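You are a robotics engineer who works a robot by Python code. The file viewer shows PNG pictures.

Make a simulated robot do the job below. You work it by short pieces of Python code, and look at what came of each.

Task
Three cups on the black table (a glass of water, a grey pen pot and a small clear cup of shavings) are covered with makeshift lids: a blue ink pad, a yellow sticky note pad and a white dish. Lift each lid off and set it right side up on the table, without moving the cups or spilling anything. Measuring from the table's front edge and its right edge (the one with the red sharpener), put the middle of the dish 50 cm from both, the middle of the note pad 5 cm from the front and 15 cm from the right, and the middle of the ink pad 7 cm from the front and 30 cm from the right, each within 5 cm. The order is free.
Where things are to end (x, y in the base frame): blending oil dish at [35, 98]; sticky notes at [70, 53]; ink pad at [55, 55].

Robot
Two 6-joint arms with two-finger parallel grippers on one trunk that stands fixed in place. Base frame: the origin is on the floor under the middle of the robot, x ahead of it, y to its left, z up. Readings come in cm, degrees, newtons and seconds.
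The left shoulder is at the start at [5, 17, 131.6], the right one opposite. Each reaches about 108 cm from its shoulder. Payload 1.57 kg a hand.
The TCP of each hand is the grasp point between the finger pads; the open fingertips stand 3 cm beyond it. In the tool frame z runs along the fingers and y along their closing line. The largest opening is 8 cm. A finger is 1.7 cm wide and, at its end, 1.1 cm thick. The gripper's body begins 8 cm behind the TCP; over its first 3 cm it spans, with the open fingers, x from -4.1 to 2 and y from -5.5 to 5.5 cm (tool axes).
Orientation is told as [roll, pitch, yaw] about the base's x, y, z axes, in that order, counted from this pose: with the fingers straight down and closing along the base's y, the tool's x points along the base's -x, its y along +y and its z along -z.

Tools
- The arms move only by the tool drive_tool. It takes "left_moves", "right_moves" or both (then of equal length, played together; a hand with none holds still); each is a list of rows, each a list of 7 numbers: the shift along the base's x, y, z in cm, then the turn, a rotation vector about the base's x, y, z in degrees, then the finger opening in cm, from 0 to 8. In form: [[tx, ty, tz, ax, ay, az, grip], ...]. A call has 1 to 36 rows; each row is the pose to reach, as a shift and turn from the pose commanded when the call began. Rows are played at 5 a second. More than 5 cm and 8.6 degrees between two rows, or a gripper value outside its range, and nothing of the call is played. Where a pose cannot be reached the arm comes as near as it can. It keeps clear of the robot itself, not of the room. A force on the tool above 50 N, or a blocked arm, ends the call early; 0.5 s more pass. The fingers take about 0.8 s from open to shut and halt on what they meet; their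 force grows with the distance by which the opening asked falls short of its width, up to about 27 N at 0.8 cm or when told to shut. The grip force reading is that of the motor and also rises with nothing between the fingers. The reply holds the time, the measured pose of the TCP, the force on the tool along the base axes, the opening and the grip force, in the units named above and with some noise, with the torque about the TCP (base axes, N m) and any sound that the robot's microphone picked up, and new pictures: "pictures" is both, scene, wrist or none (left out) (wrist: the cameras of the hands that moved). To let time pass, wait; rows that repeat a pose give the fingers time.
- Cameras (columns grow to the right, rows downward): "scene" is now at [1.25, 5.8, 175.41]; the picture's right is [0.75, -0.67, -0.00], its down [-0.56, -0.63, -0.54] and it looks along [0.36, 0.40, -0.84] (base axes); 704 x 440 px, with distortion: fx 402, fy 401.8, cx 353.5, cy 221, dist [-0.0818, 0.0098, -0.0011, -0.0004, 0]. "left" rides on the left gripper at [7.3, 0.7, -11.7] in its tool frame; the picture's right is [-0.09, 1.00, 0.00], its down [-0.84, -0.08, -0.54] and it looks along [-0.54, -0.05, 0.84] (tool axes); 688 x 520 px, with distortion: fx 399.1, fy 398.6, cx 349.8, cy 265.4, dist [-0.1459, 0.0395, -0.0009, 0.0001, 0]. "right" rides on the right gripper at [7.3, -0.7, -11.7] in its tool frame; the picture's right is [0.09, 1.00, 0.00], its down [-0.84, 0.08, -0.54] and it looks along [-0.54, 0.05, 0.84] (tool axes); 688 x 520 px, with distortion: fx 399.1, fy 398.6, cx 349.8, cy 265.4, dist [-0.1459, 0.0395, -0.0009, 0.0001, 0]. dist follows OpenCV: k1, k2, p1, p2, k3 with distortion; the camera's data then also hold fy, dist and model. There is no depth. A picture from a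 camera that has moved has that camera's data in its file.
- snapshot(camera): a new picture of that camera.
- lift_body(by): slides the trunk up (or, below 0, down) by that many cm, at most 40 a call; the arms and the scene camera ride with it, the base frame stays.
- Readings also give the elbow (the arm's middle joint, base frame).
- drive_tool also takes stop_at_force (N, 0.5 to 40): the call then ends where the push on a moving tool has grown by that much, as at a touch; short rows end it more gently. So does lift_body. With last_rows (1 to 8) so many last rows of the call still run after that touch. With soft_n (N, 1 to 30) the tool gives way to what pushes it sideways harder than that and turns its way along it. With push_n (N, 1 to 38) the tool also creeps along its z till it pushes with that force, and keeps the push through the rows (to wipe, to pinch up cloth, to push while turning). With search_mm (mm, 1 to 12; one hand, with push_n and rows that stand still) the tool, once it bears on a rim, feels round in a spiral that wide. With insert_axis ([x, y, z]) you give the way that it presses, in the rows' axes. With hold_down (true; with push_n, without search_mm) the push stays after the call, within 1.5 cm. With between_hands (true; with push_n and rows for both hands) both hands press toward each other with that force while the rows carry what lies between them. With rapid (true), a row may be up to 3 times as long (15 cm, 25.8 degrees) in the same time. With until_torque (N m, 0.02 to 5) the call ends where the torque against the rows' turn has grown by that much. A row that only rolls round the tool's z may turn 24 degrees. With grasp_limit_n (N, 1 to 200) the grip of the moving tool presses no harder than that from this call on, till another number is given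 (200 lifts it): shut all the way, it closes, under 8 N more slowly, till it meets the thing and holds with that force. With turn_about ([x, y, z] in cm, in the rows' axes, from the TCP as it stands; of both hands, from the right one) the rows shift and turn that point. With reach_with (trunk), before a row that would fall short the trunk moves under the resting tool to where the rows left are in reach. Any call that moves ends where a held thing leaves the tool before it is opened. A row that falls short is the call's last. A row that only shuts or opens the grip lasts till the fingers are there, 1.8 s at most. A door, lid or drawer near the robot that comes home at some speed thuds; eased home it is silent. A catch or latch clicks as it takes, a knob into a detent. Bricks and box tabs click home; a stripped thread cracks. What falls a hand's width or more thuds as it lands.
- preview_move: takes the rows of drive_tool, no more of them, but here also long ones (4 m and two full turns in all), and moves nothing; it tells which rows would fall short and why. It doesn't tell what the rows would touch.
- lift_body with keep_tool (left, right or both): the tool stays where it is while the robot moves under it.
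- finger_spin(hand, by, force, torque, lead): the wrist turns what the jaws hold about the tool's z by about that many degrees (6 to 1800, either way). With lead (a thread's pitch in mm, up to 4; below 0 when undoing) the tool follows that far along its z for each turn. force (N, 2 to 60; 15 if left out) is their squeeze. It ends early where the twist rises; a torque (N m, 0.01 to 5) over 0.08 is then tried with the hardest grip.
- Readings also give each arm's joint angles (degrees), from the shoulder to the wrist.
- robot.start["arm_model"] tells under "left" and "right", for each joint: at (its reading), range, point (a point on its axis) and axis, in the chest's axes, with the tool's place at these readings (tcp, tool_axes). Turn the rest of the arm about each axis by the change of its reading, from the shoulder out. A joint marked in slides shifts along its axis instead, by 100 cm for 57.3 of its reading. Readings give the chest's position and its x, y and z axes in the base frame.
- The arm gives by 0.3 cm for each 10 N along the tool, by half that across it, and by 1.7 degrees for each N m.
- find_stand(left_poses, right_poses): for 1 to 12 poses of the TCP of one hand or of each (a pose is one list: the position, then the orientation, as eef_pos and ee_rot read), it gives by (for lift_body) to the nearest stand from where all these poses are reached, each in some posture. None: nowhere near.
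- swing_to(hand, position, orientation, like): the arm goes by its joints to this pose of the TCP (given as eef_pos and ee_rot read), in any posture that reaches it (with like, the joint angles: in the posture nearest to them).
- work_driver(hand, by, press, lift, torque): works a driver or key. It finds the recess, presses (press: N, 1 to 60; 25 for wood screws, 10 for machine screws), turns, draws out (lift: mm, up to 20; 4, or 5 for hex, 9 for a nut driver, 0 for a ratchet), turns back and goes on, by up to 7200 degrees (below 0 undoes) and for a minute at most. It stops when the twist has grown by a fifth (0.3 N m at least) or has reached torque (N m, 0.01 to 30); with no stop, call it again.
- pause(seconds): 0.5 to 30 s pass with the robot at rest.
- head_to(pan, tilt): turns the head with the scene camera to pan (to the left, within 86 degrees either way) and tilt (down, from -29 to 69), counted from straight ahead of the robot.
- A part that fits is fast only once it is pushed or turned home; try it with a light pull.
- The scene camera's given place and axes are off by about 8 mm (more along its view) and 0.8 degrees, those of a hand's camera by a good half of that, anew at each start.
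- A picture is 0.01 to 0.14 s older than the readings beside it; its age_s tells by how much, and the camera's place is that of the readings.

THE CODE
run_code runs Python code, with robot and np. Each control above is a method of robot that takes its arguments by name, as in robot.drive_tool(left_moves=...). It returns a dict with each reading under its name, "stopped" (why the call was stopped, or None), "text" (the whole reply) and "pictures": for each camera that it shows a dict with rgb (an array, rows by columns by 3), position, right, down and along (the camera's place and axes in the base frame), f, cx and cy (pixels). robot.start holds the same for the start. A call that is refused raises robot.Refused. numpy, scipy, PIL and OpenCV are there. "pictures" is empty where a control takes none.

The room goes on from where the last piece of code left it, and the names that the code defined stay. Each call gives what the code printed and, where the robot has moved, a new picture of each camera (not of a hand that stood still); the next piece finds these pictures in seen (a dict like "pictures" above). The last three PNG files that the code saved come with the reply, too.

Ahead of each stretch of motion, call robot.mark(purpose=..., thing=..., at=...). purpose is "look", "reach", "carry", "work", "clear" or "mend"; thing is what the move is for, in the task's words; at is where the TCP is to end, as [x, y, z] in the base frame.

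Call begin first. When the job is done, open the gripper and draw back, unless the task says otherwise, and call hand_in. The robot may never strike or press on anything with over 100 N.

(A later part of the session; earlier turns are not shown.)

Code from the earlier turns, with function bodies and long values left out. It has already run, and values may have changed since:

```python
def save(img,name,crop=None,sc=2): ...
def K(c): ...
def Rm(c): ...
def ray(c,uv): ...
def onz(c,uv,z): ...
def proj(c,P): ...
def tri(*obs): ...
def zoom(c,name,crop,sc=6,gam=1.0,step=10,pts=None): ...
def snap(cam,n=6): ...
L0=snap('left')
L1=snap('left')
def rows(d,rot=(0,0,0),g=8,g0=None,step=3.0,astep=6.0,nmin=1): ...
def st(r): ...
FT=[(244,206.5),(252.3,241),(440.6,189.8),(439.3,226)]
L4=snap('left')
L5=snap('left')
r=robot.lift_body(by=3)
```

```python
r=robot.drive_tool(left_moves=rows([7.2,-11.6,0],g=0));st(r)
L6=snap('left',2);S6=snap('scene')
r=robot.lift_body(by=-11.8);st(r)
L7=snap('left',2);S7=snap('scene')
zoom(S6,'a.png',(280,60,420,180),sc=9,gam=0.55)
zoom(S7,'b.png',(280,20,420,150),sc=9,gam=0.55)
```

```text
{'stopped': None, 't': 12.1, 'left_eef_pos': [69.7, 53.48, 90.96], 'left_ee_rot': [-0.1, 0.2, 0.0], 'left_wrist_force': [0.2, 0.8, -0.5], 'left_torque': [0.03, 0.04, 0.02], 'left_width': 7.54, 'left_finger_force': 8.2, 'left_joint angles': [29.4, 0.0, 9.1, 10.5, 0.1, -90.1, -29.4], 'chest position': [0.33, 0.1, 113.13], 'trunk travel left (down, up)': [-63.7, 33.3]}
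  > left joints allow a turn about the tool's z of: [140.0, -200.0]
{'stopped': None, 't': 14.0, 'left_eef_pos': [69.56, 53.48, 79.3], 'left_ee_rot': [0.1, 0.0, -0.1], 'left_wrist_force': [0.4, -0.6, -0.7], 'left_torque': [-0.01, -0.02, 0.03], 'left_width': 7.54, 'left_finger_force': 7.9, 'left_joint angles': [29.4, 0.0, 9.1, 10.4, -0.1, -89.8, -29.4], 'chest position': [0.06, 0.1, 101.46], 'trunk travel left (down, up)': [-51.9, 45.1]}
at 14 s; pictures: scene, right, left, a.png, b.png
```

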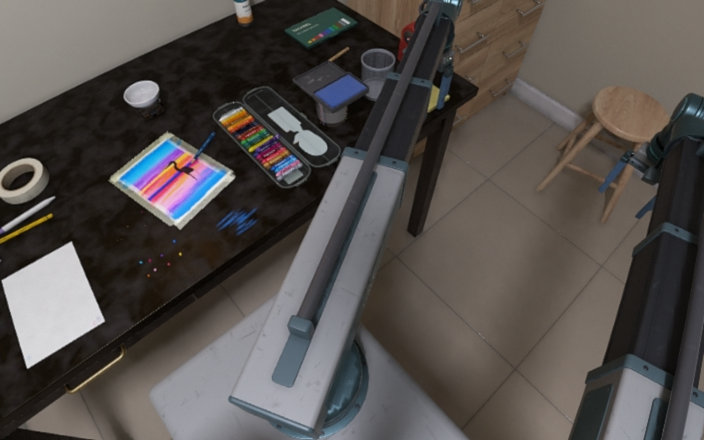

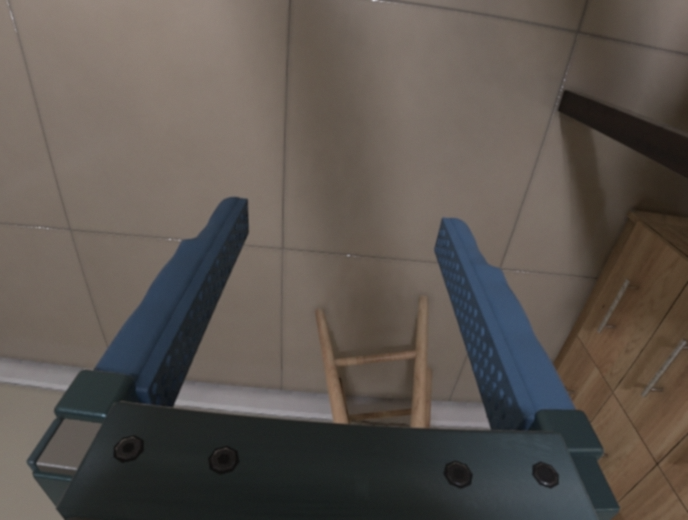

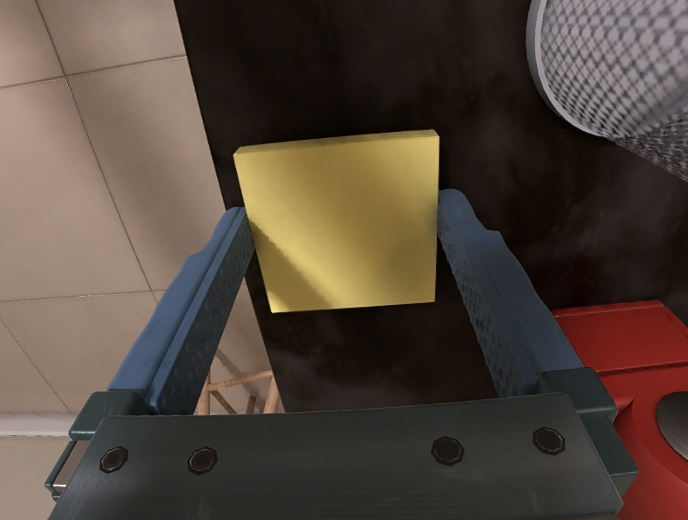

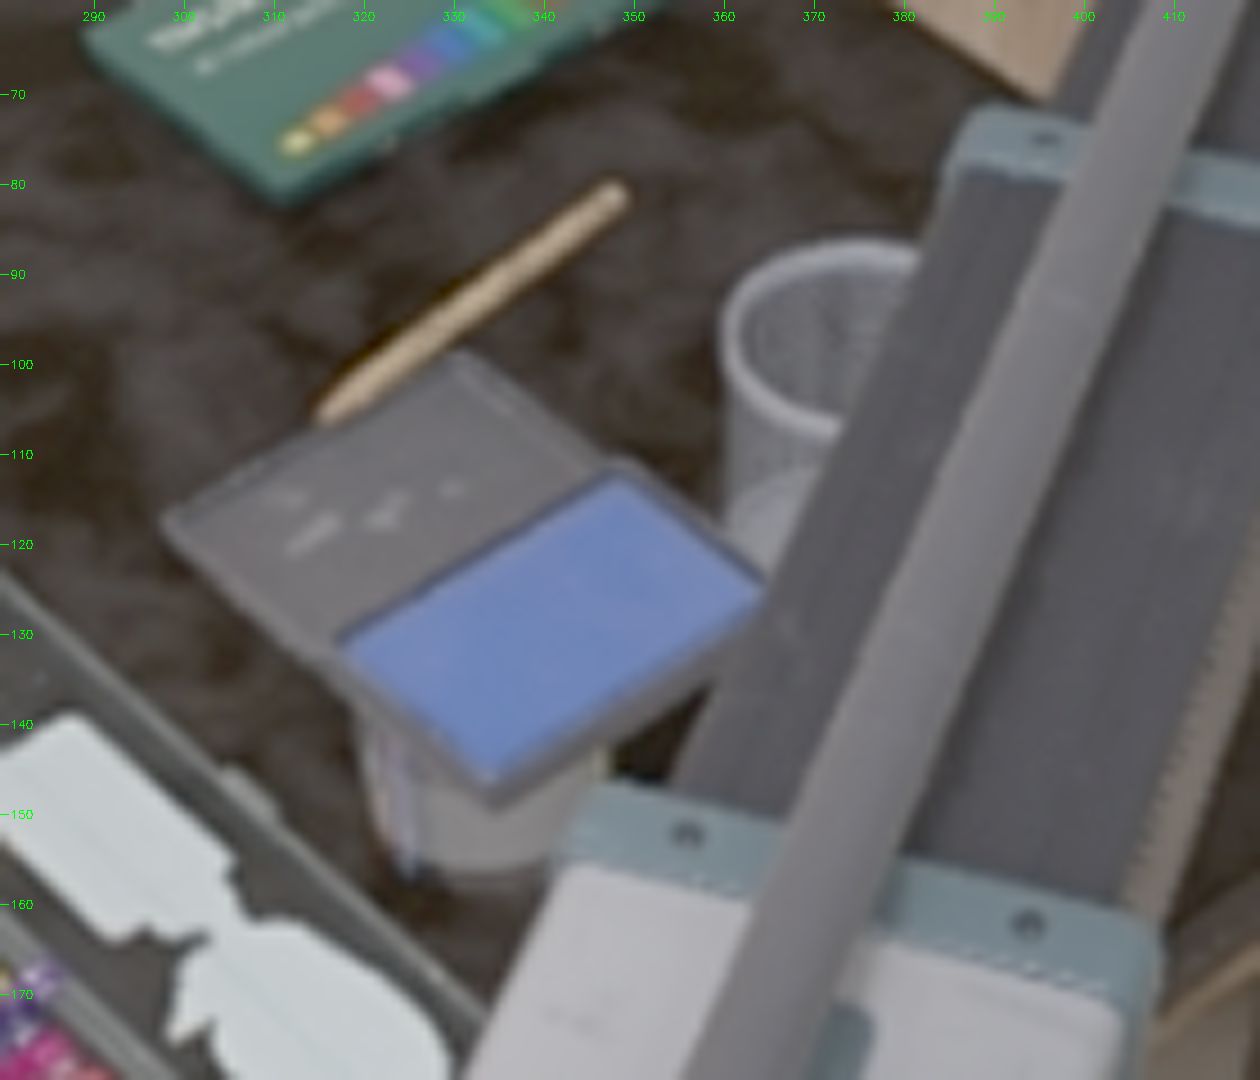

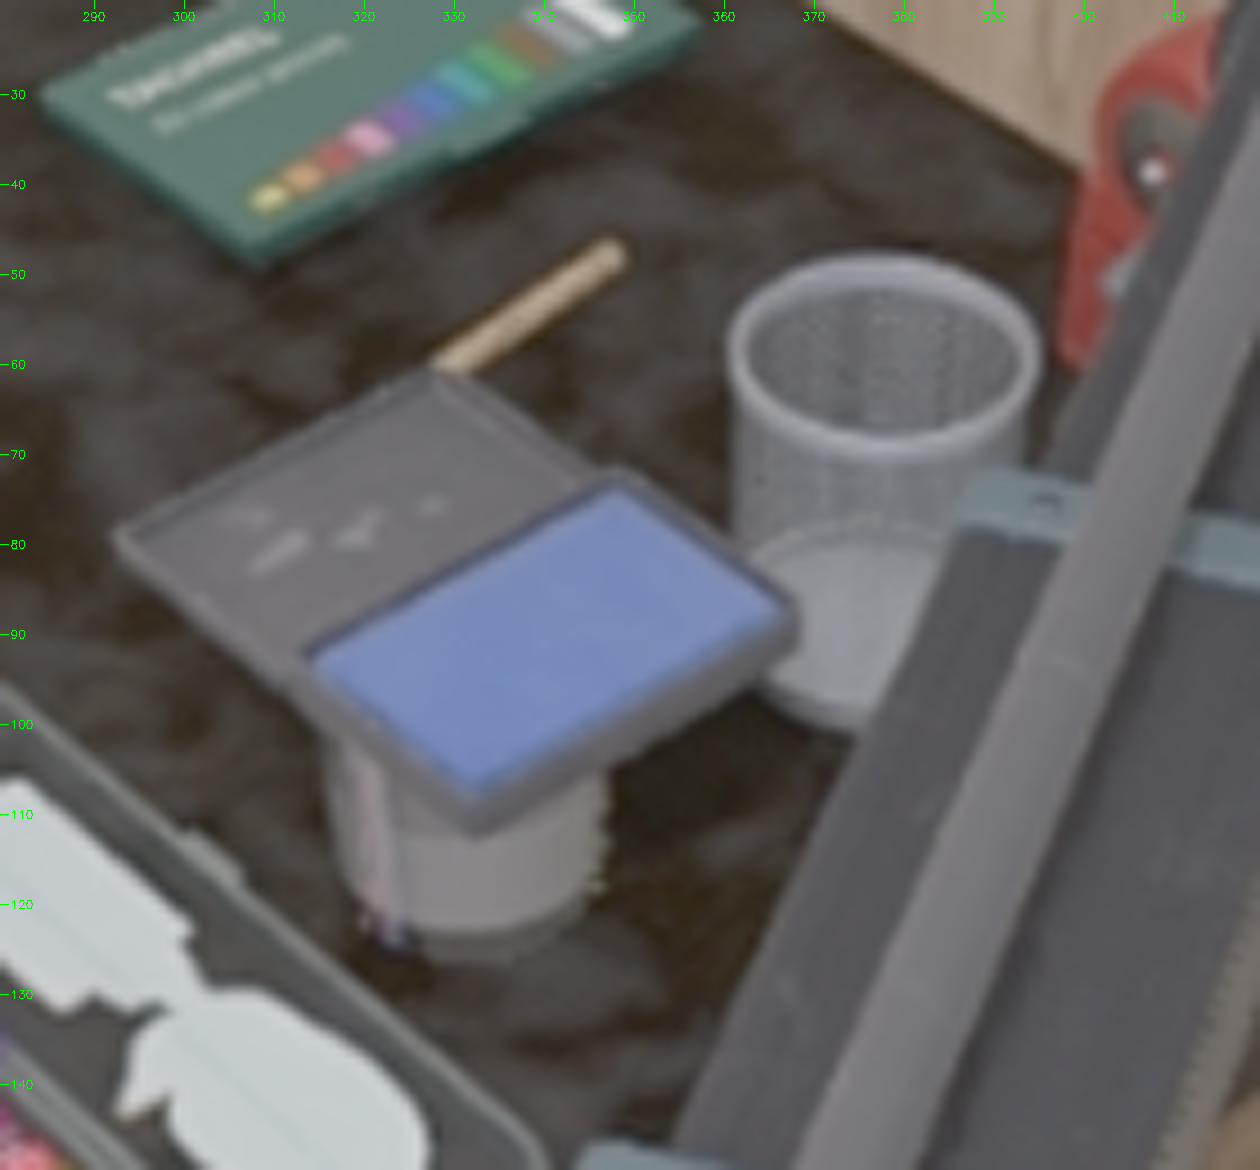

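```python
r=robot.lift_body(by=-2.2,stop_at_force=2.5);st(r)
L8=snap('left',2);S8=snap('scene')
```

```text
{'stopped': 'the force on the tool changed by as much as was asked; the commanded pose is now the measured one', 't': 15.5, 'left_eef_pos': [69.76, 53.37, 78.2], 'left_ee_rot': [0.1, 0.0, -0.1], 'left_wrist_force': [-0.9, 1.1, -0.7], 'left_torque': [-0.02, 0.0, 0.0], 'left_width': 7.54, 'left_finger_force': 8.1, 'left_joint angles': [29.4, 0.0, 9.1, 10.4, -0.1, -89.9, -29.4], 'chest position': [0.11, 0.09, 100.35], 'trunk travel left (down, up)': [-50.9, 46.1]}
  > stopped: the force on the tool changed by as much as was asked; the commanded pose is now the measured one
at 16 s; pictures: scene, right, left
```

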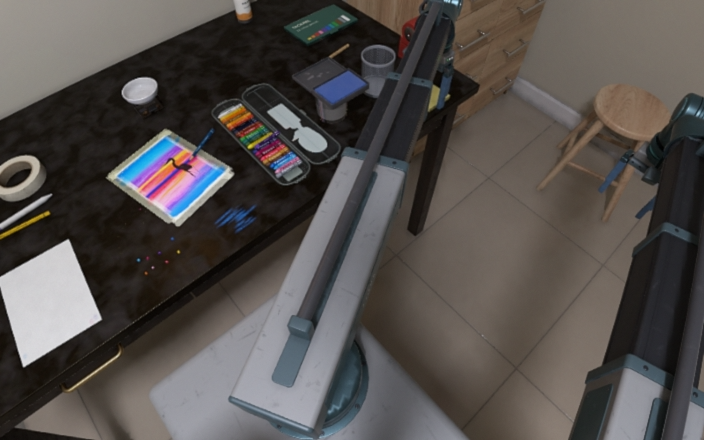

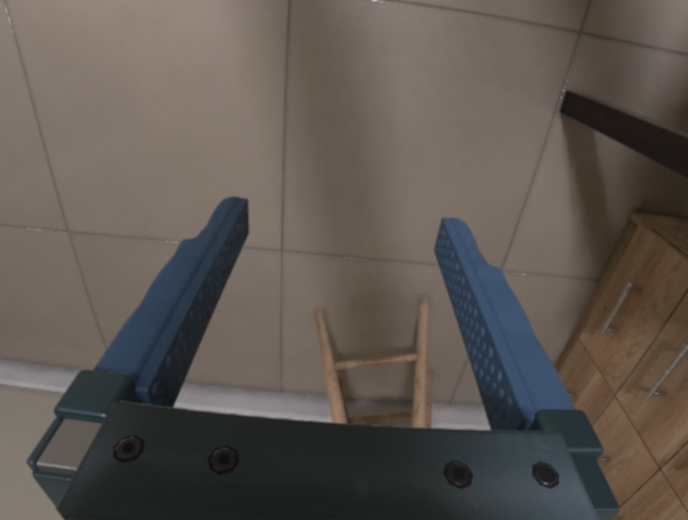

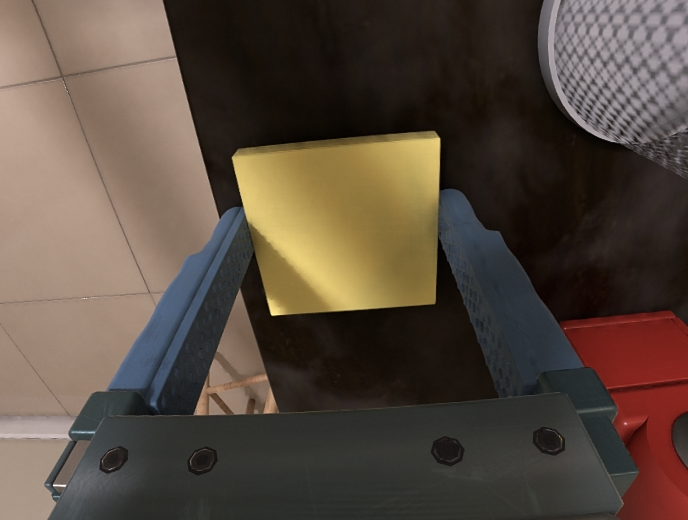

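```python
robot.mark(purpose="clear",thing="yellow sticky note pad",at=[69.7,53.4,92])
r=robot.drive_tool(left_moves=[[0,0,0,0,0,0,8]]);st(r)
r=robot.lift_body(by=13.8);st(r)
L9=snap('left',2);S9=snap('scene',2)
robot.mark(purpose="reach",thing="blue ink pad",at=[48.0,61.5,88.5])
p=np.array(r['left_eef_pos'])
r=robot.drive_tool(left_moves=rows([48.1-p[0],61.5-p[1],0],g=8,step=4));st(r)
L10=snap('left')
print(L10['position'])
save(L9['rgb'],'a.png',sc=1)
zoom(L10,'b.png',(200,50,640,320),sc=3.6 and 4,gam=0.6,step=20)
```

```text
{'stopped': None, 't': 16.3, 'left_eef_pos': [69.77, 53.36, 78.21], 'left_ee_rot': [0.1, 0.1, -0.1], 'left_wrist_force': [-0.2, -0.3, -0.9], 'left_torque': [-0.02, -0.01, -0.01], 'left_width': 7.99, 'left_finger_force': 0.1, 'left_joint angles': [29.4, 0.0, 9.1, 10.5, -0.1, -89.9, -29.4], 'chest position': [0.11, 0.09, 100.35], 'trunk travel left (down, up)': [-50.9, 46.1]}
  > left joints allow a turn about the tool's z of: [140.0, -200.0]
{'stopped': None, 't': 18.4, 'left_eef_pos': [69.8, 53.49, 92.0], 'left_ee_rot': [0.0, 0.1, -0.1], 'left_wrist_force': [-0.2, 0.4, 0.0], 'left_torque': [-0.04, 0.02, 0.02], 'left_width': 7.99, 'left_finger_force': 0.1, 'left_joint angles': [29.4, 0.0, 9.1, 10.5, -0.1, -89.9, -29.4], 'chest position': [0.21, 0.16, 114.16], 'trunk travel left (down, up)': [-64.7, 32.3]}
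{'stopped': None, 't': 20.8, 'left_eef_pos': [48.0, 61.75, 92.13], 'left_ee_rot': [0.0, 0.0, -0.1], 'left_wrist_force': [0.6, -0.8, 0.5], 'left_torque': [0.02, -0.03, 0.0], 'left_width': 7.99, 'left_finger_force': 0.0, 'left_joint angles': [46.1, 0.0, 5.6, 6.9, 0.0, -89.9, -46.1], 'chest position': [0.17, 0.17, 114.16], 'trunk travel left (down, up)': [-64.7, 32.3]}
  > left joints allow a turn about the tool's z of: [120.0, -210.0]
[ 40.59  62.35 103.91]
at 21 s; pictures: scene, right, left, a.png, b.png
```

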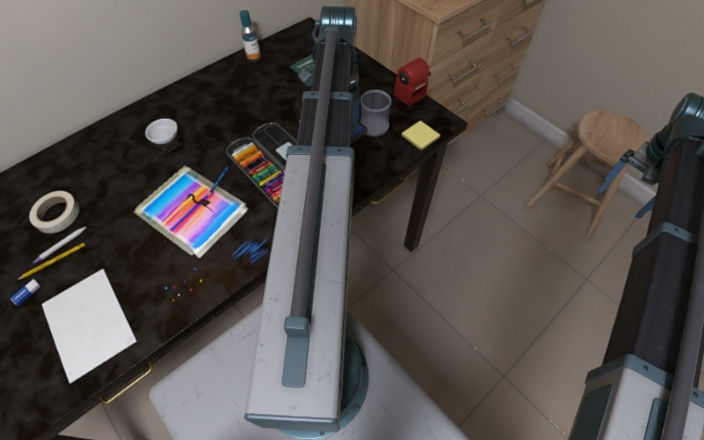

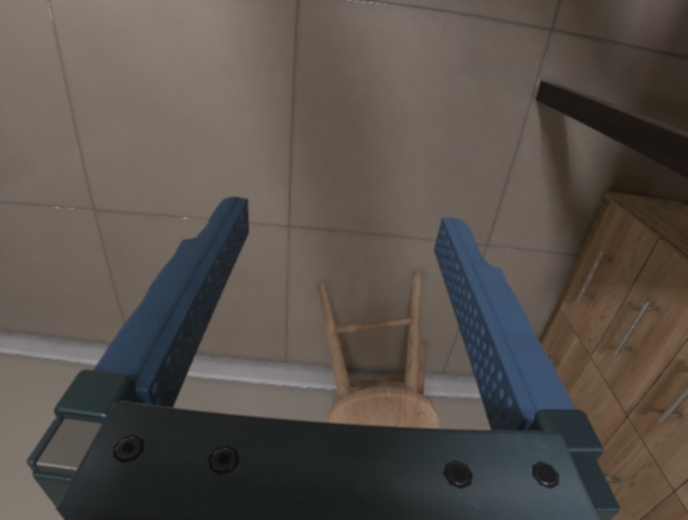

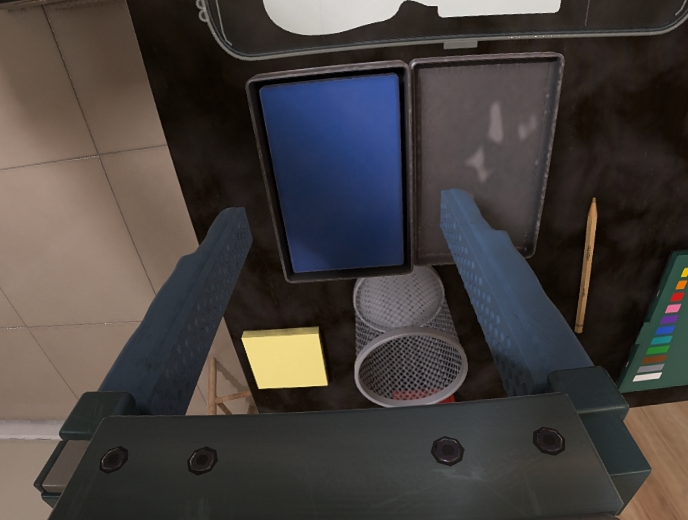

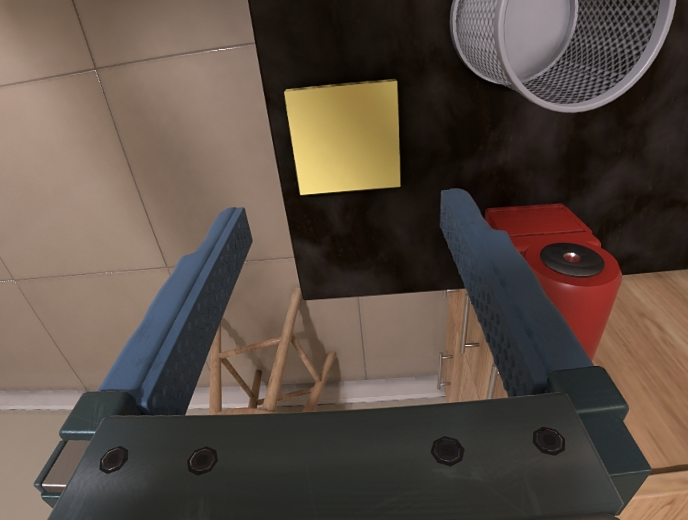

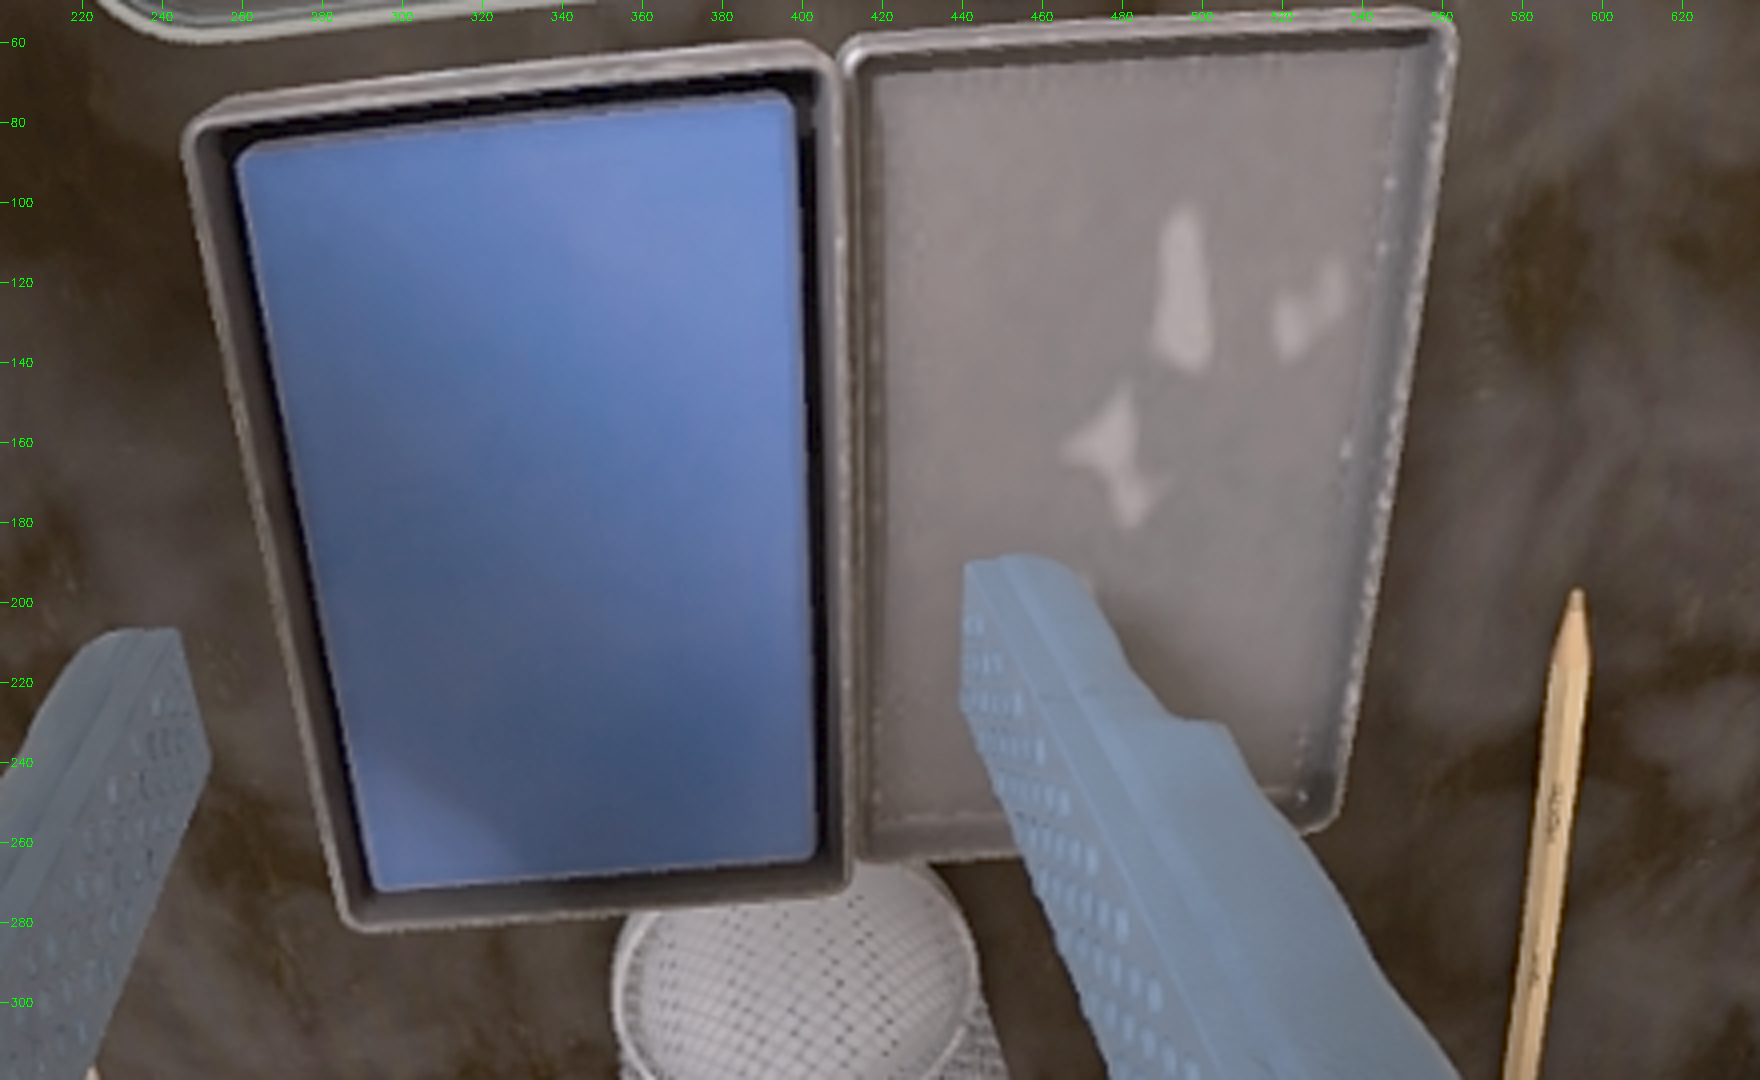

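```python
print('floor marks',tri((L0,(398,98.5)),(L1,(426,143)),(L10,(522,133))),tri((L0,(380.5,82)),(L1,(399,118)),(L10,(496,101.5))),tri((L0,(378.5,127)),(L1,(394,186)),(L10,(482,181))))
print('ink',tri((L0,(251,75.7)),(L1,(194,111)),(L10,(259,86.5))),tri((L0,(323.3,67.3)),(L1,(307.5,95.5)),(L10,(396.5,73))),tri((L0,(336,178)),(L1,(328,259)),(L10,(402.3,263.3))))
print('pencil tip',tri((L0,(481.6,149.6)),(L1,(528.5,199)),(L10,(594,197))))
E={'base front':([(L0,(245.5,82)),(L0,(264.5,180)),(L1,(183.5,120)),(L1,(211,215)),(L10,(246.3,96)),(L10,(282.7,270))],1),
'base far':([(L0,(280,189.7)),(L0,(330,185.3)),(L1,(245,275)),(L1,(325,268.3)),(L10,(295,282.2)),(L10,(345,278.3))],0),
'lid far':([(L0,(355,180.5)),(L0,(405,176.3)),(L1,(385,258.5)),(L1,(435,255)),(L10,(445,264)),(L10,(526,258))],0),
'lid back':([(L0,(414.3,70)),(L0,(416.3,165)),(L1,(454.3,90)),(L1,(451.7,180)),(L10,(562.7,75)),(L10,(535.5,243))],1),
'base hinge':([(L1,(320.5,100)),(L1,(336,250)),(L10,(411.3,110)),(L10,(412.3,255))],1)}
for k,(o,ax) in E.items():
    for z in (84.6,85,85.4,85.8,86.2): print(k,z,[round(onz(c,p,z)[ax],2) for c,p in o])
print('tips',[onz(L10,p,L10['position'][2]-14.9).round(2) for p in FT])
print('pot by scene',onz(S7,(377.7,59),84.8),onz(S7,(360.5,59),84.8),onz(S7,(395,59),84.8))
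print('glass',onz(S7,(332.5,126.5),75),[onz(S7,p,z).round(1) for p,z in [((319,116),75),((346,115),75),((315.7,102),80),((347.5,105),80)]])
print('ink by scene',[onz(S7,p,86).round(1) for p in [(332.5,109),(368.5,86),(348,71),(312,92.5)]])
print('pot by hand',[onz(L10,p,84.4).round(1) for p in [(355,369),(467,364),(410,326),(412,407)]])
print('notes',[onz(L9,p,75.6).round(1) for p in [(284,91),(397,81),(401,186),(300,194)]],'corner',onz(L9,(302,299),74.6))
```

```text
floor marks (array([45.97, 70.41, 84.5 ]), [0.09, 0.05, 0.07]) (array([44.42, 68.95, 84.57]), [0.08, 0.07, 0.02]) (array([48.31, 68.5 , 84.7 ]), [0.12, 0.06, 0.07])
ink (array([42.66, 58.24, 85.75]), [0.08, 0.05, 0.03]) (array([42.71, 64.23, 85.25]), [0.09, 0.04, 0.07]) (array([52.43, 64.18, 85.58]), [0.12, 0.08, 0.04])
pencil tip (array([54.12, 80.95, 75.35]), [0.12, 0.1, 0.03])
base front 84.6 [np.float64(57.35), np.float64(57.3), np.float64(57.06), np.float64(57.11), np.float64(57.3), np.float64(57.31)]
base front 85 [np.float64(57.46), np.float64(57.4), np.float64(57.24), np.float64(57.28), np.float64(57.4), np.float64(57.41)]
base front 85.4 [np.float64(57.56), np.float64(57.5), np.float64(57.41), np.float64(57.45), np.float64(57.51), np.float64(57.52)]
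base front 85.8 [np.float64(57.66), np.float64(57.61), np.float64(57.59), np.float64(57.63), np.float64(57.61), np.float64(57.62)]
base front 86.2 [np.float64(57.77), np.float64(57.71), np.float64(57.76), np.float64(57.8), np.float64(57.72), np.float64(57.73)]
base far 84.6 [np.float64(53.43), np.float64(53.46), np.float64(53.79), np.float64(53.74), np.float64(53.81), np.float64(53.81)]
base far 85 [np.float64(53.28), np.float64(53.31), np.float64(53.53), np.float64(53.48), np.float64(53.54), np.float64(53.53)]
base far 85.4 [np.float64(53.13), np.float64(53.16), np.float64(53.27), np.float64(53.23), np.float64(53.27), np.float64(53.26)]
base far 85.8 [np.float64(52.98), np.float64(53.01), np.float64(53.01), np.float64(52.97), np.float64(52.99), np.float64(52.99)]
base far 86.2 [np.float64(52.82), np.float64(52.85), np.float64(52.76), np.float64(52.71), np.float64(52.72), np.float64(52.71)]
lid far 84.6 [np.float64(53.2), np.float64(53.2), np.float64(53.34), np.float64(53.36), np.float64(53.35), np.float64(53.39)]
lid far 85 [np.float64(53.05), np.float64(53.05), np.float64(53.09), np.float64(53.11), np.float64(53.09), np.float64(53.12)]
lid far 85.4 [np.float64(52.9), np.float64(52.9), np.float64(52.84), np.float64(52.86), np.float64(52.82), np.float64(52.86)]
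lid far 85.8 [np.float64(52.75), np.float64(52.75), np.float64(52.59), np.float64(52.61), np.float64(52.56), np.float64(52.59)]
lid far 86.2 [np.float64(52.6), np.float64(52.6), np.float64(52.33), np.float64(52.36), np.float64(52.3), np.float64(52.33)]
lid back 84.6 [np.float64(71.96), np.float64(71.97), np.float64(71.87), np.float64(71.86), np.float64(72.07), np.float64(71.96)]
lid back 85 [np.float64(71.9), np.float64(71.91), np.float64(71.78), np.float64(71.77), np.float64(71.87), np.float64(71.76)]
lid back 85.4 [np.float64(71.85), np.float64(71.86), np.float64(71.69), np.float64(71.67), np.float64(71.67), np.float64(71.56)]
lid back 85.8 [np.float64(71.79), np.float64(71.8), np.float64(71.59), np.float64(71.58), np.float64(71.47), np.float64(71.36)]
lid back 86.2 [np.float64(71.74), np.float64(71.74), np.float64(71.5), np.float64(71.49), np.float64(71.27), np.float64(71.16)]
base hinge 84.6 [np.float64(64.77), np.float64(64.58), np.float64(64.9), np.float64(64.82)]
base hinge 85 [np.float64(64.81), np.float64(64.62), np.float64(64.85), np.float64(64.77)]
base hinge 85.4 [np.float64(64.84), np.float64(64.65), np.float64(64.79), np.float64(64.72)]
base hinge 85.8 [np.float64(64.88), np.float64(64.69), np.float64(64.74), np.float64(64.67)]
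base hinge 86.2 [np.float64(64.91), np.float64(64.73), np.float64(64.69), np.float64(64.62)]
tips [array([46.85, 57.43, 89.01]), array([48.48, 57.42, 89.01]), array([46.87, 65.43, 89.01]), array([48.5 , 65.41, 89.01])]
pot by scene [62.74448848 65.70717644 84.8       ] [59.59560591 68.49994647 84.8       ] [65.9300381  62.90730357 84.8       ]
glass [45.65089623 63.21347632 75.        ] [array([45.5, 68.3, 75. ]), array([50.8, 64.1, 75. ]), array([44.8, 68.2, 80. ]), array([49.8, 62.3, 80. ])]
ink by scene [array([42.1, 58.3, 86. ]), array([53. , 58.7, 86. ]), array([53.2, 65.8, 86. ]), array([42.2, 65.4, 86. ])]
pot by hand [array([61.8, 60.8, 84.4]), array([62.1, 68.7, 84.4]), array([58.1, 64.7, 84.4]), array([66.5, 64.8, 84.4])]
notes [array([66.1, 49.4, 75.6]), array([66.2, 56.9, 75.6]), array([73.7, 56.9, 75.6]), array([73.6, 49.3, 75.6])] corner [84.28479835 47.72161088 74.6       ]
at 21 s; pictures: none, as the robot has not moved
```

```python
r=robot.drive_tool(left_moves=[[0,-0.25,0,0,0,0,8]]);st(r)
r=robot.lift_body(by=-3.6,stop_at_force=2.5);st(r)
L11=snap('left')
print(L11['position'])
print('tips',[onz(L11,p,L11['position'][2]-14.9).round(2) for p in FT])
zoom(L11,'b.png',(200,50,620,340),sc=4,gam=0.6,step=20)
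```

```text
{'stopped': None, 't': 21.5, 'left_eef_pos': [48.05, 61.3, 92.09], 'left_ee_rot': [0.1, 0.1, -0.1], 'left_wrist_force': [0.1, -0.7, -0.7], 'left_torque': [0.01, -0.01, -0.01], 'left_width': 7.99, 'left_finger_force': 0.0, 'left_joint angles': [45.9, 0.0, 5.5, 6.8, -0.1, -89.9, -45.9], 'chest position': [0.17, 0.17, 114.16], 'trunk travel left (down, up)': [-64.7, 32.3]}
  > left joints allow a turn about the tool's z of: [120.0, -210.0]
{'stopped': None, 't': 24.2, 'left_eef_pos': [48.0, 61.35, 88.4], 'left_ee_rot': [0.1, 0.1, -0.1], 'left_wrist_force': [-0.1, 0.2, -0.3], 'left_torque': [0.03, 0.01, -0.01], 'left_width': 7.99, 'left_finger_force': 0.1, 'left_joint angles': [45.9, 0.0, 5.5, 6.8, -0.1, -89.9, -45.9], 'chest position': [0.12, 0.2, 110.56], 'trunk travel left (down, up)': [-61.1, 35.9]}
[ 40.6   62.1  100.24]
tips [array([46.89, 57.18, 85.34]), array([48.52, 57.18, 85.34]), array([46.91, 65.19, 85.34]), array([48.54, 65.18, 85.34])]
at 24 s; pictures: scene, right, left, b.png
```

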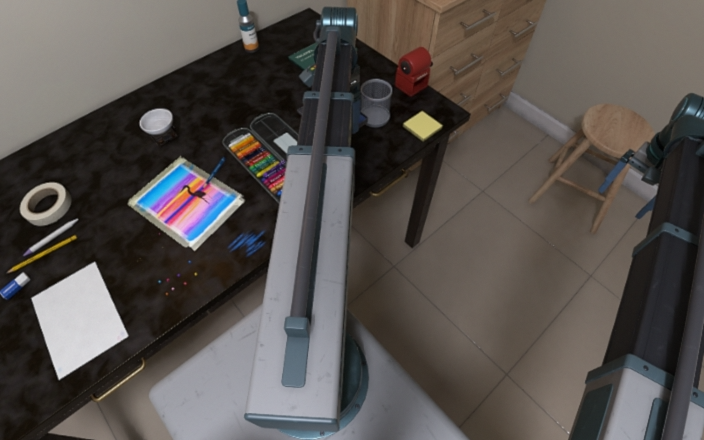

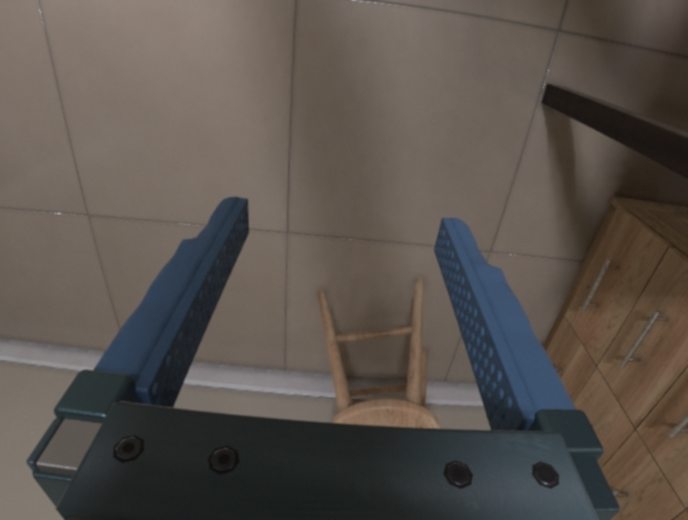

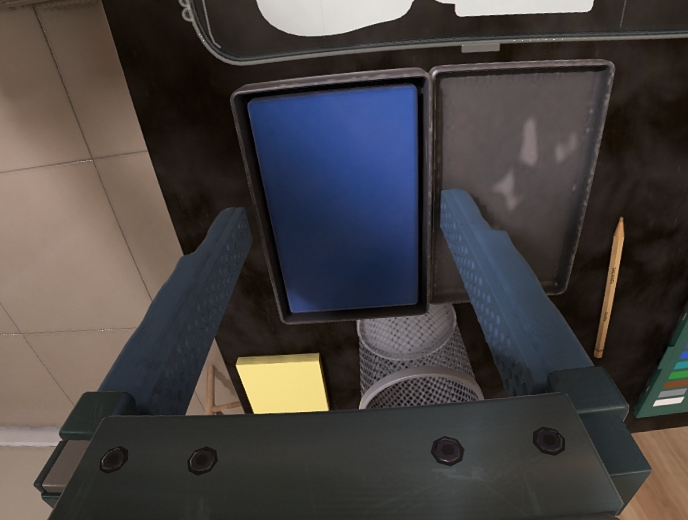

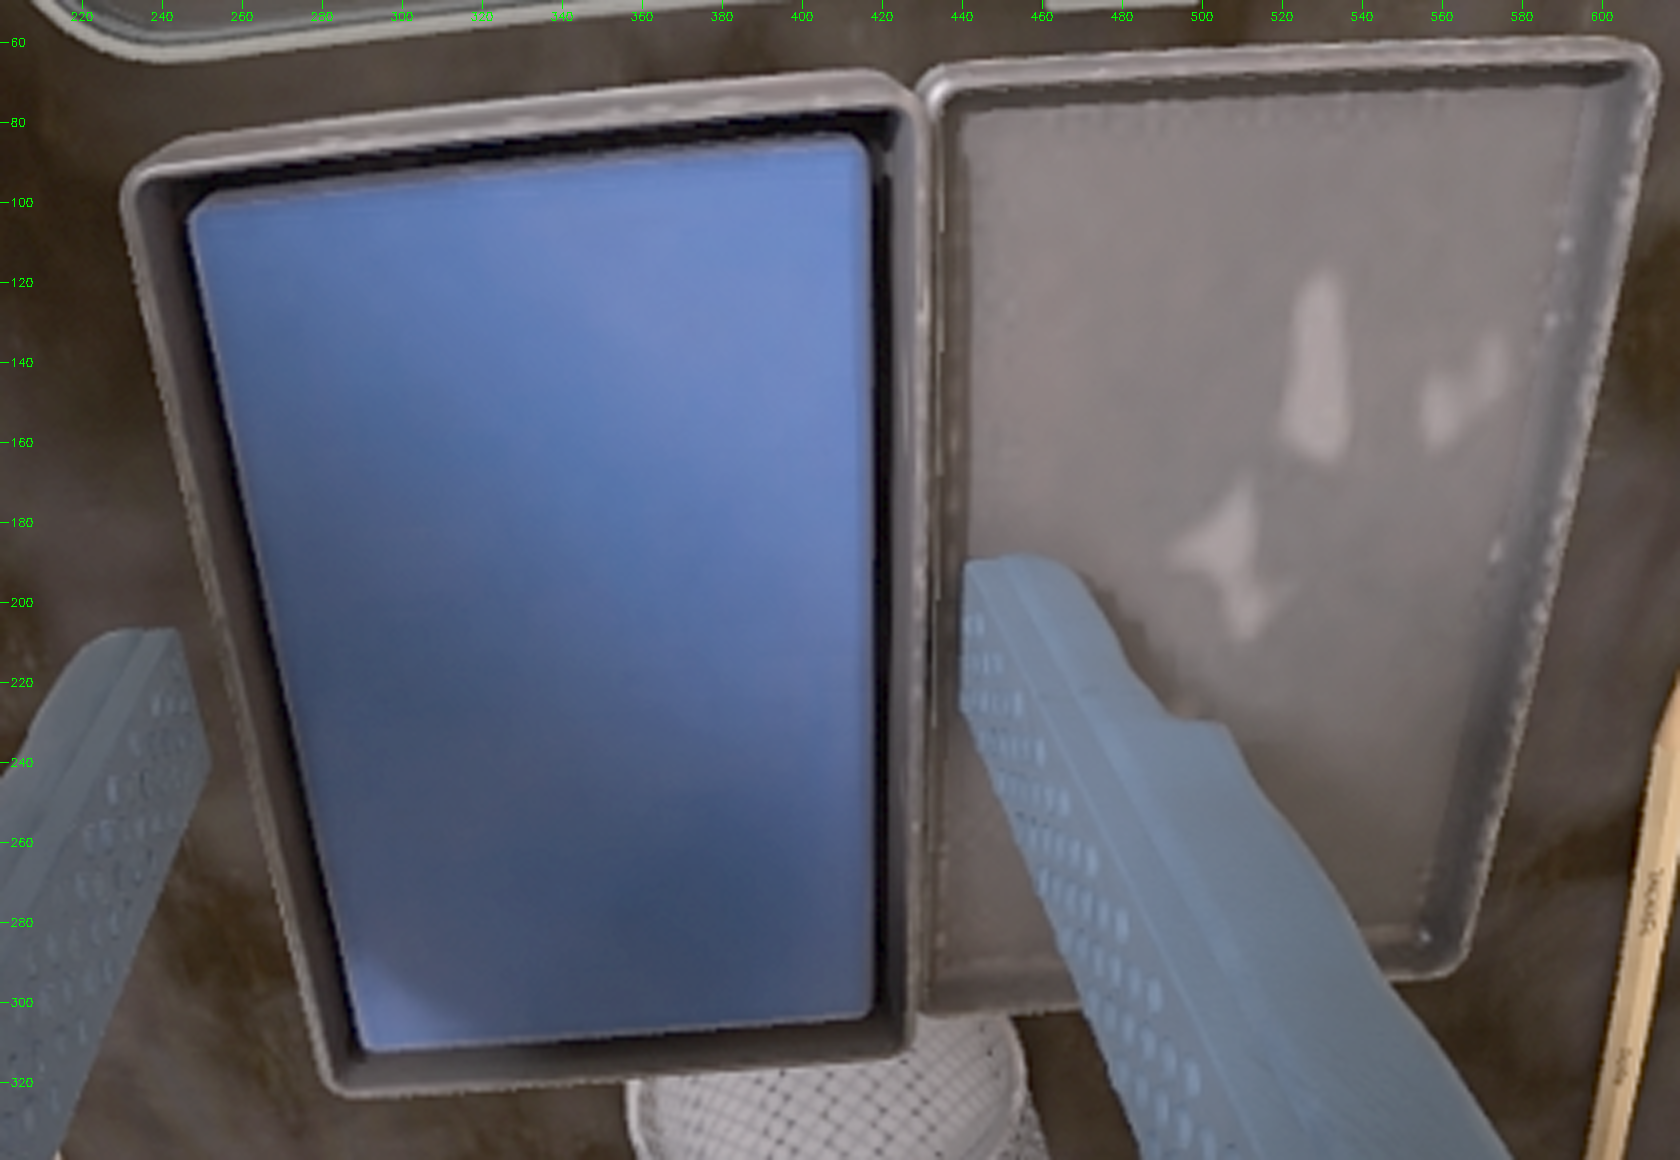

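```python
E2={'base front':([(L11,(232.3,115)),(L11,(278,312))],1),'base far':([(L11,(300,323.3)),(L11,(350,319.6))],0),'lid far':([(L11,(465,302.3)),(L11,(552,294.3))],0),'lid back':([(L11,(612.5,80)),(L11,(569,278))],1),'base hinge':([(L11,(431.5,120)),(L11,(429.5,280))],1),'base near':([(L11,(300,84.3)),(L11,(400,74))],0),'base near bottom':([(L11,(300,77)),(L11,(400,67.3))],0),'lid near':([(L11,(480,66)),(L11,(580,62))],0),'lid near bottom':([(L11,(480,62.3)),(L11,(580,58.3))],0),'lid hinge wall':([(L11,(435,90)),(L11,(434,210))],1)}
for k,(o,ax) in E2.items():
    o=(E[k][0] if k in E else [])+o
    for z in (84.4,85,85.2,85.4,85.8,86): print(k,z,[float(round(onz(c,p,z)[ax],2)) for c,p in o])
print(tri((L0,(398,98.5)),(L1,(426,143)),(L10,(522,133)),(L11,(559,154))))
```

```text
base front 84.4 [57.3, 57.24, 56.98, 57.02, 57.25, 57.26, 57.27, 57.25]
base front 85 [57.46, 57.4, 57.24, 57.28, 57.4, 57.41, 57.45, 57.44]
base front 85.2 [57.51, 57.45, 57.33, 57.37, 57.46, 57.47, 57.51, 57.5]
base front 85.4 [57.56, 57.5, 57.41, 57.45, 57.51, 57.52, 57.57, 57.56]
base front 85.8 [57.66, 57.61, 57.59, 57.63, 57.61, 57.62, 57.69, 57.68]
base front 86 [57.72, 57.66, 57.68, 57.72, 57.67, 57.68, 57.75, 57.74]
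base far 84.4 [53.51, 53.54, 53.92, 53.87, 53.95, 53.94, 54.12, 54.1]
base far 85 [53.28, 53.31, 53.53, 53.48, 53.54, 53.53, 53.61, 53.59]
base far 85.2 [53.21, 53.24, 53.4, 53.35, 53.4, 53.4, 53.44, 53.42]
base far 85.4 [53.13, 53.16, 53.27, 53.23, 53.27, 53.26, 53.26, 53.25]
base far 85.8 [52.98, 53.01, 53.01, 52.97, 52.99, 52.99, 52.92, 52.91]
base far 86 [52.9, 52.93, 52.88, 52.84, 52.86, 52.85, 52.75, 52.74]
lid far 84.4 [53.27, 53.27, 53.46, 53.49, 53.49, 53.52, 53.54, 53.5]
lid far 85 [53.05, 53.05, 53.09, 53.11, 53.09, 53.12, 53.05, 53.02]
lid far 85.2 [52.98, 52.97, 52.96, 52.99, 52.96, 52.99, 52.88, 52.85]
lid far 85.4 [52.9, 52.9, 52.84, 52.86, 52.82, 52.86, 52.72, 52.69]
lid far 85.8 [52.75, 52.75, 52.59, 52.61, 52.56, 52.59, 52.39, 52.36]
lid far 86 [52.68, 52.67, 52.46, 52.48, 52.43, 52.46, 52.23, 52.2]
lid back 84.4 [71.99, 71.99, 71.92, 71.9, 72.18, 72.06, 72.19, 72.14]
lid back 85 [71.9, 71.91, 71.78, 71.77, 71.87, 71.76, 71.81, 71.76]
lid back 85.2 [71.87, 71.88, 71.73, 71.72, 71.77, 71.66, 71.68, 71.64]
lid back 85.4 [71.85, 71.86, 71.69, 71.67, 71.67, 71.56, 71.55, 71.51]
lid back 85.8 [71.79, 71.8, 71.59, 71.58, 71.47, 71.36, 71.3, 71.26]
lid back 86 [71.76, 71.77, 71.55, 71.53, 71.37, 71.26, 71.17, 71.13]
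base hinge 84.4 [64.75, 64.56, 64.93, 64.85, 64.98, 64.97]
base hinge 85 [64.81, 64.62, 64.85, 64.77, 64.87, 64.87]
base hinge 85.2 [64.83, 64.64, 64.82, 64.75, 64.84, 64.83]
base hinge 85.4 [64.84, 64.65, 64.79, 64.72, 64.8, 64.79]
base hinge 85.8 [64.88, 64.69, 64.74, 64.67, 64.73, 64.72]
base hinge 86 [64.9, 64.71, 64.71, 64.64, 64.69, 64.68]
base near 84.4 [42.55, 42.53]
base near 85 [42.48, 42.45]
base near 85.2 [42.45, 42.43]
base near 85.4 [42.43, 42.4]
base near 85.8 [42.38, 42.36]
base near 86 [42.36, 42.33]
base near bottom 84.4 [42.29, 42.29]
base near bottom 85 [42.23, 42.22]
base near bottom 85.2 [42.21, 42.2]
base near bottom 85.4 [42.19, 42.18]
base near bottom 85.8 [42.14, 42.14]
base near bottom 86 [42.12, 42.12]
lid near 84.4 [42.43, 42.44]
lid near 85 [42.36, 42.37]
lid near 85.2 [42.34, 42.34]
lid near 85.4 [42.32, 42.32]
lid near 85.8 [42.27, 42.27]
lid near 86 [42.25, 42.25]
lid near bottom 84.4 [42.3, 42.3]
lid near bottom 85 [42.23, 42.24]
lid near bottom 85.2 [42.21, 42.22]
lid near bottom 85.4 [42.19, 42.19]
lid near bottom 85.8 [42.15, 42.15]
lid near bottom 86 [42.13, 42.13]
lid hinge wall 84.4 [65.12, 65.12]
lid hinge wall 85 [65.0, 65.0]
lid hinge wall 85.2 [64.97, 64.97]
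lid hinge wall 85.4 [64.93, 64.93]
lid hinge wall 85.8 [64.85, 64.85]
lid hinge wall 86 [64.81, 64.81]
(array([46.  , 70.42, 84.44]), [0.11, 0.05, 0.06, 0.04])
at 24 s; pictures: none, as the robot has not moved
```

```python
r=robot.lift_body(by=-0.25,stop_at_force=2.5);st(r)
if not r['stopped']:
    r=robot.drive_tool(left_moves=[[0,0,0,0,0,0,0]],grasp_limit_n=14);st(r)
L12=snap('left')
zoom(L12,'b.png',(200,50,620,340),sc=4,gam=0.6,step=20)
```

```text
{'stopped': None, 't': 25.2, 'left_eef_pos': [47.87, 61.32, 88.26], 'left_ee_rot': [0.0, 0.1, -0.1], 'left_wrist_force': [-0.2, -0.2, 0.9], 'left_torque': [-0.01, 0.04, -0.02], 'left_width': 7.99, 'left_finger_force': 0.1, 'left_joint angles': [45.9, 0.0, 5.5, 6.8, -0.1, -89.9, -45.9], 'chest position': [0.1, 0.3, 110.29], 'trunk travel left (down, up)': [-60.9, 36.1]}
{'stopped': None, 't': 26.4, 'left_eef_pos': [47.92, 61.34, 88.26], 'left_ee_rot': [0.0, 0.2, 0.0], 'left_wrist_force': [-0.6, 0.6, -0.4], 'left_torque': [-0.01, -0.01, 0.0], 'left_width': 7.2, 'left_finger_force': 13.1, 'left_joint angles': [45.9, 0.0, 5.6, 6.8, -0.1, -90.0, -45.8], 'chest position': [0.1, 0.3, 110.29], 'trunk travel left (down, up)': [-60.9, 36.1]}
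  > left joints allow a turn about the tool's z of: [120.0, -210.0]
at 26 s; pictures: scene, left, b.png
```

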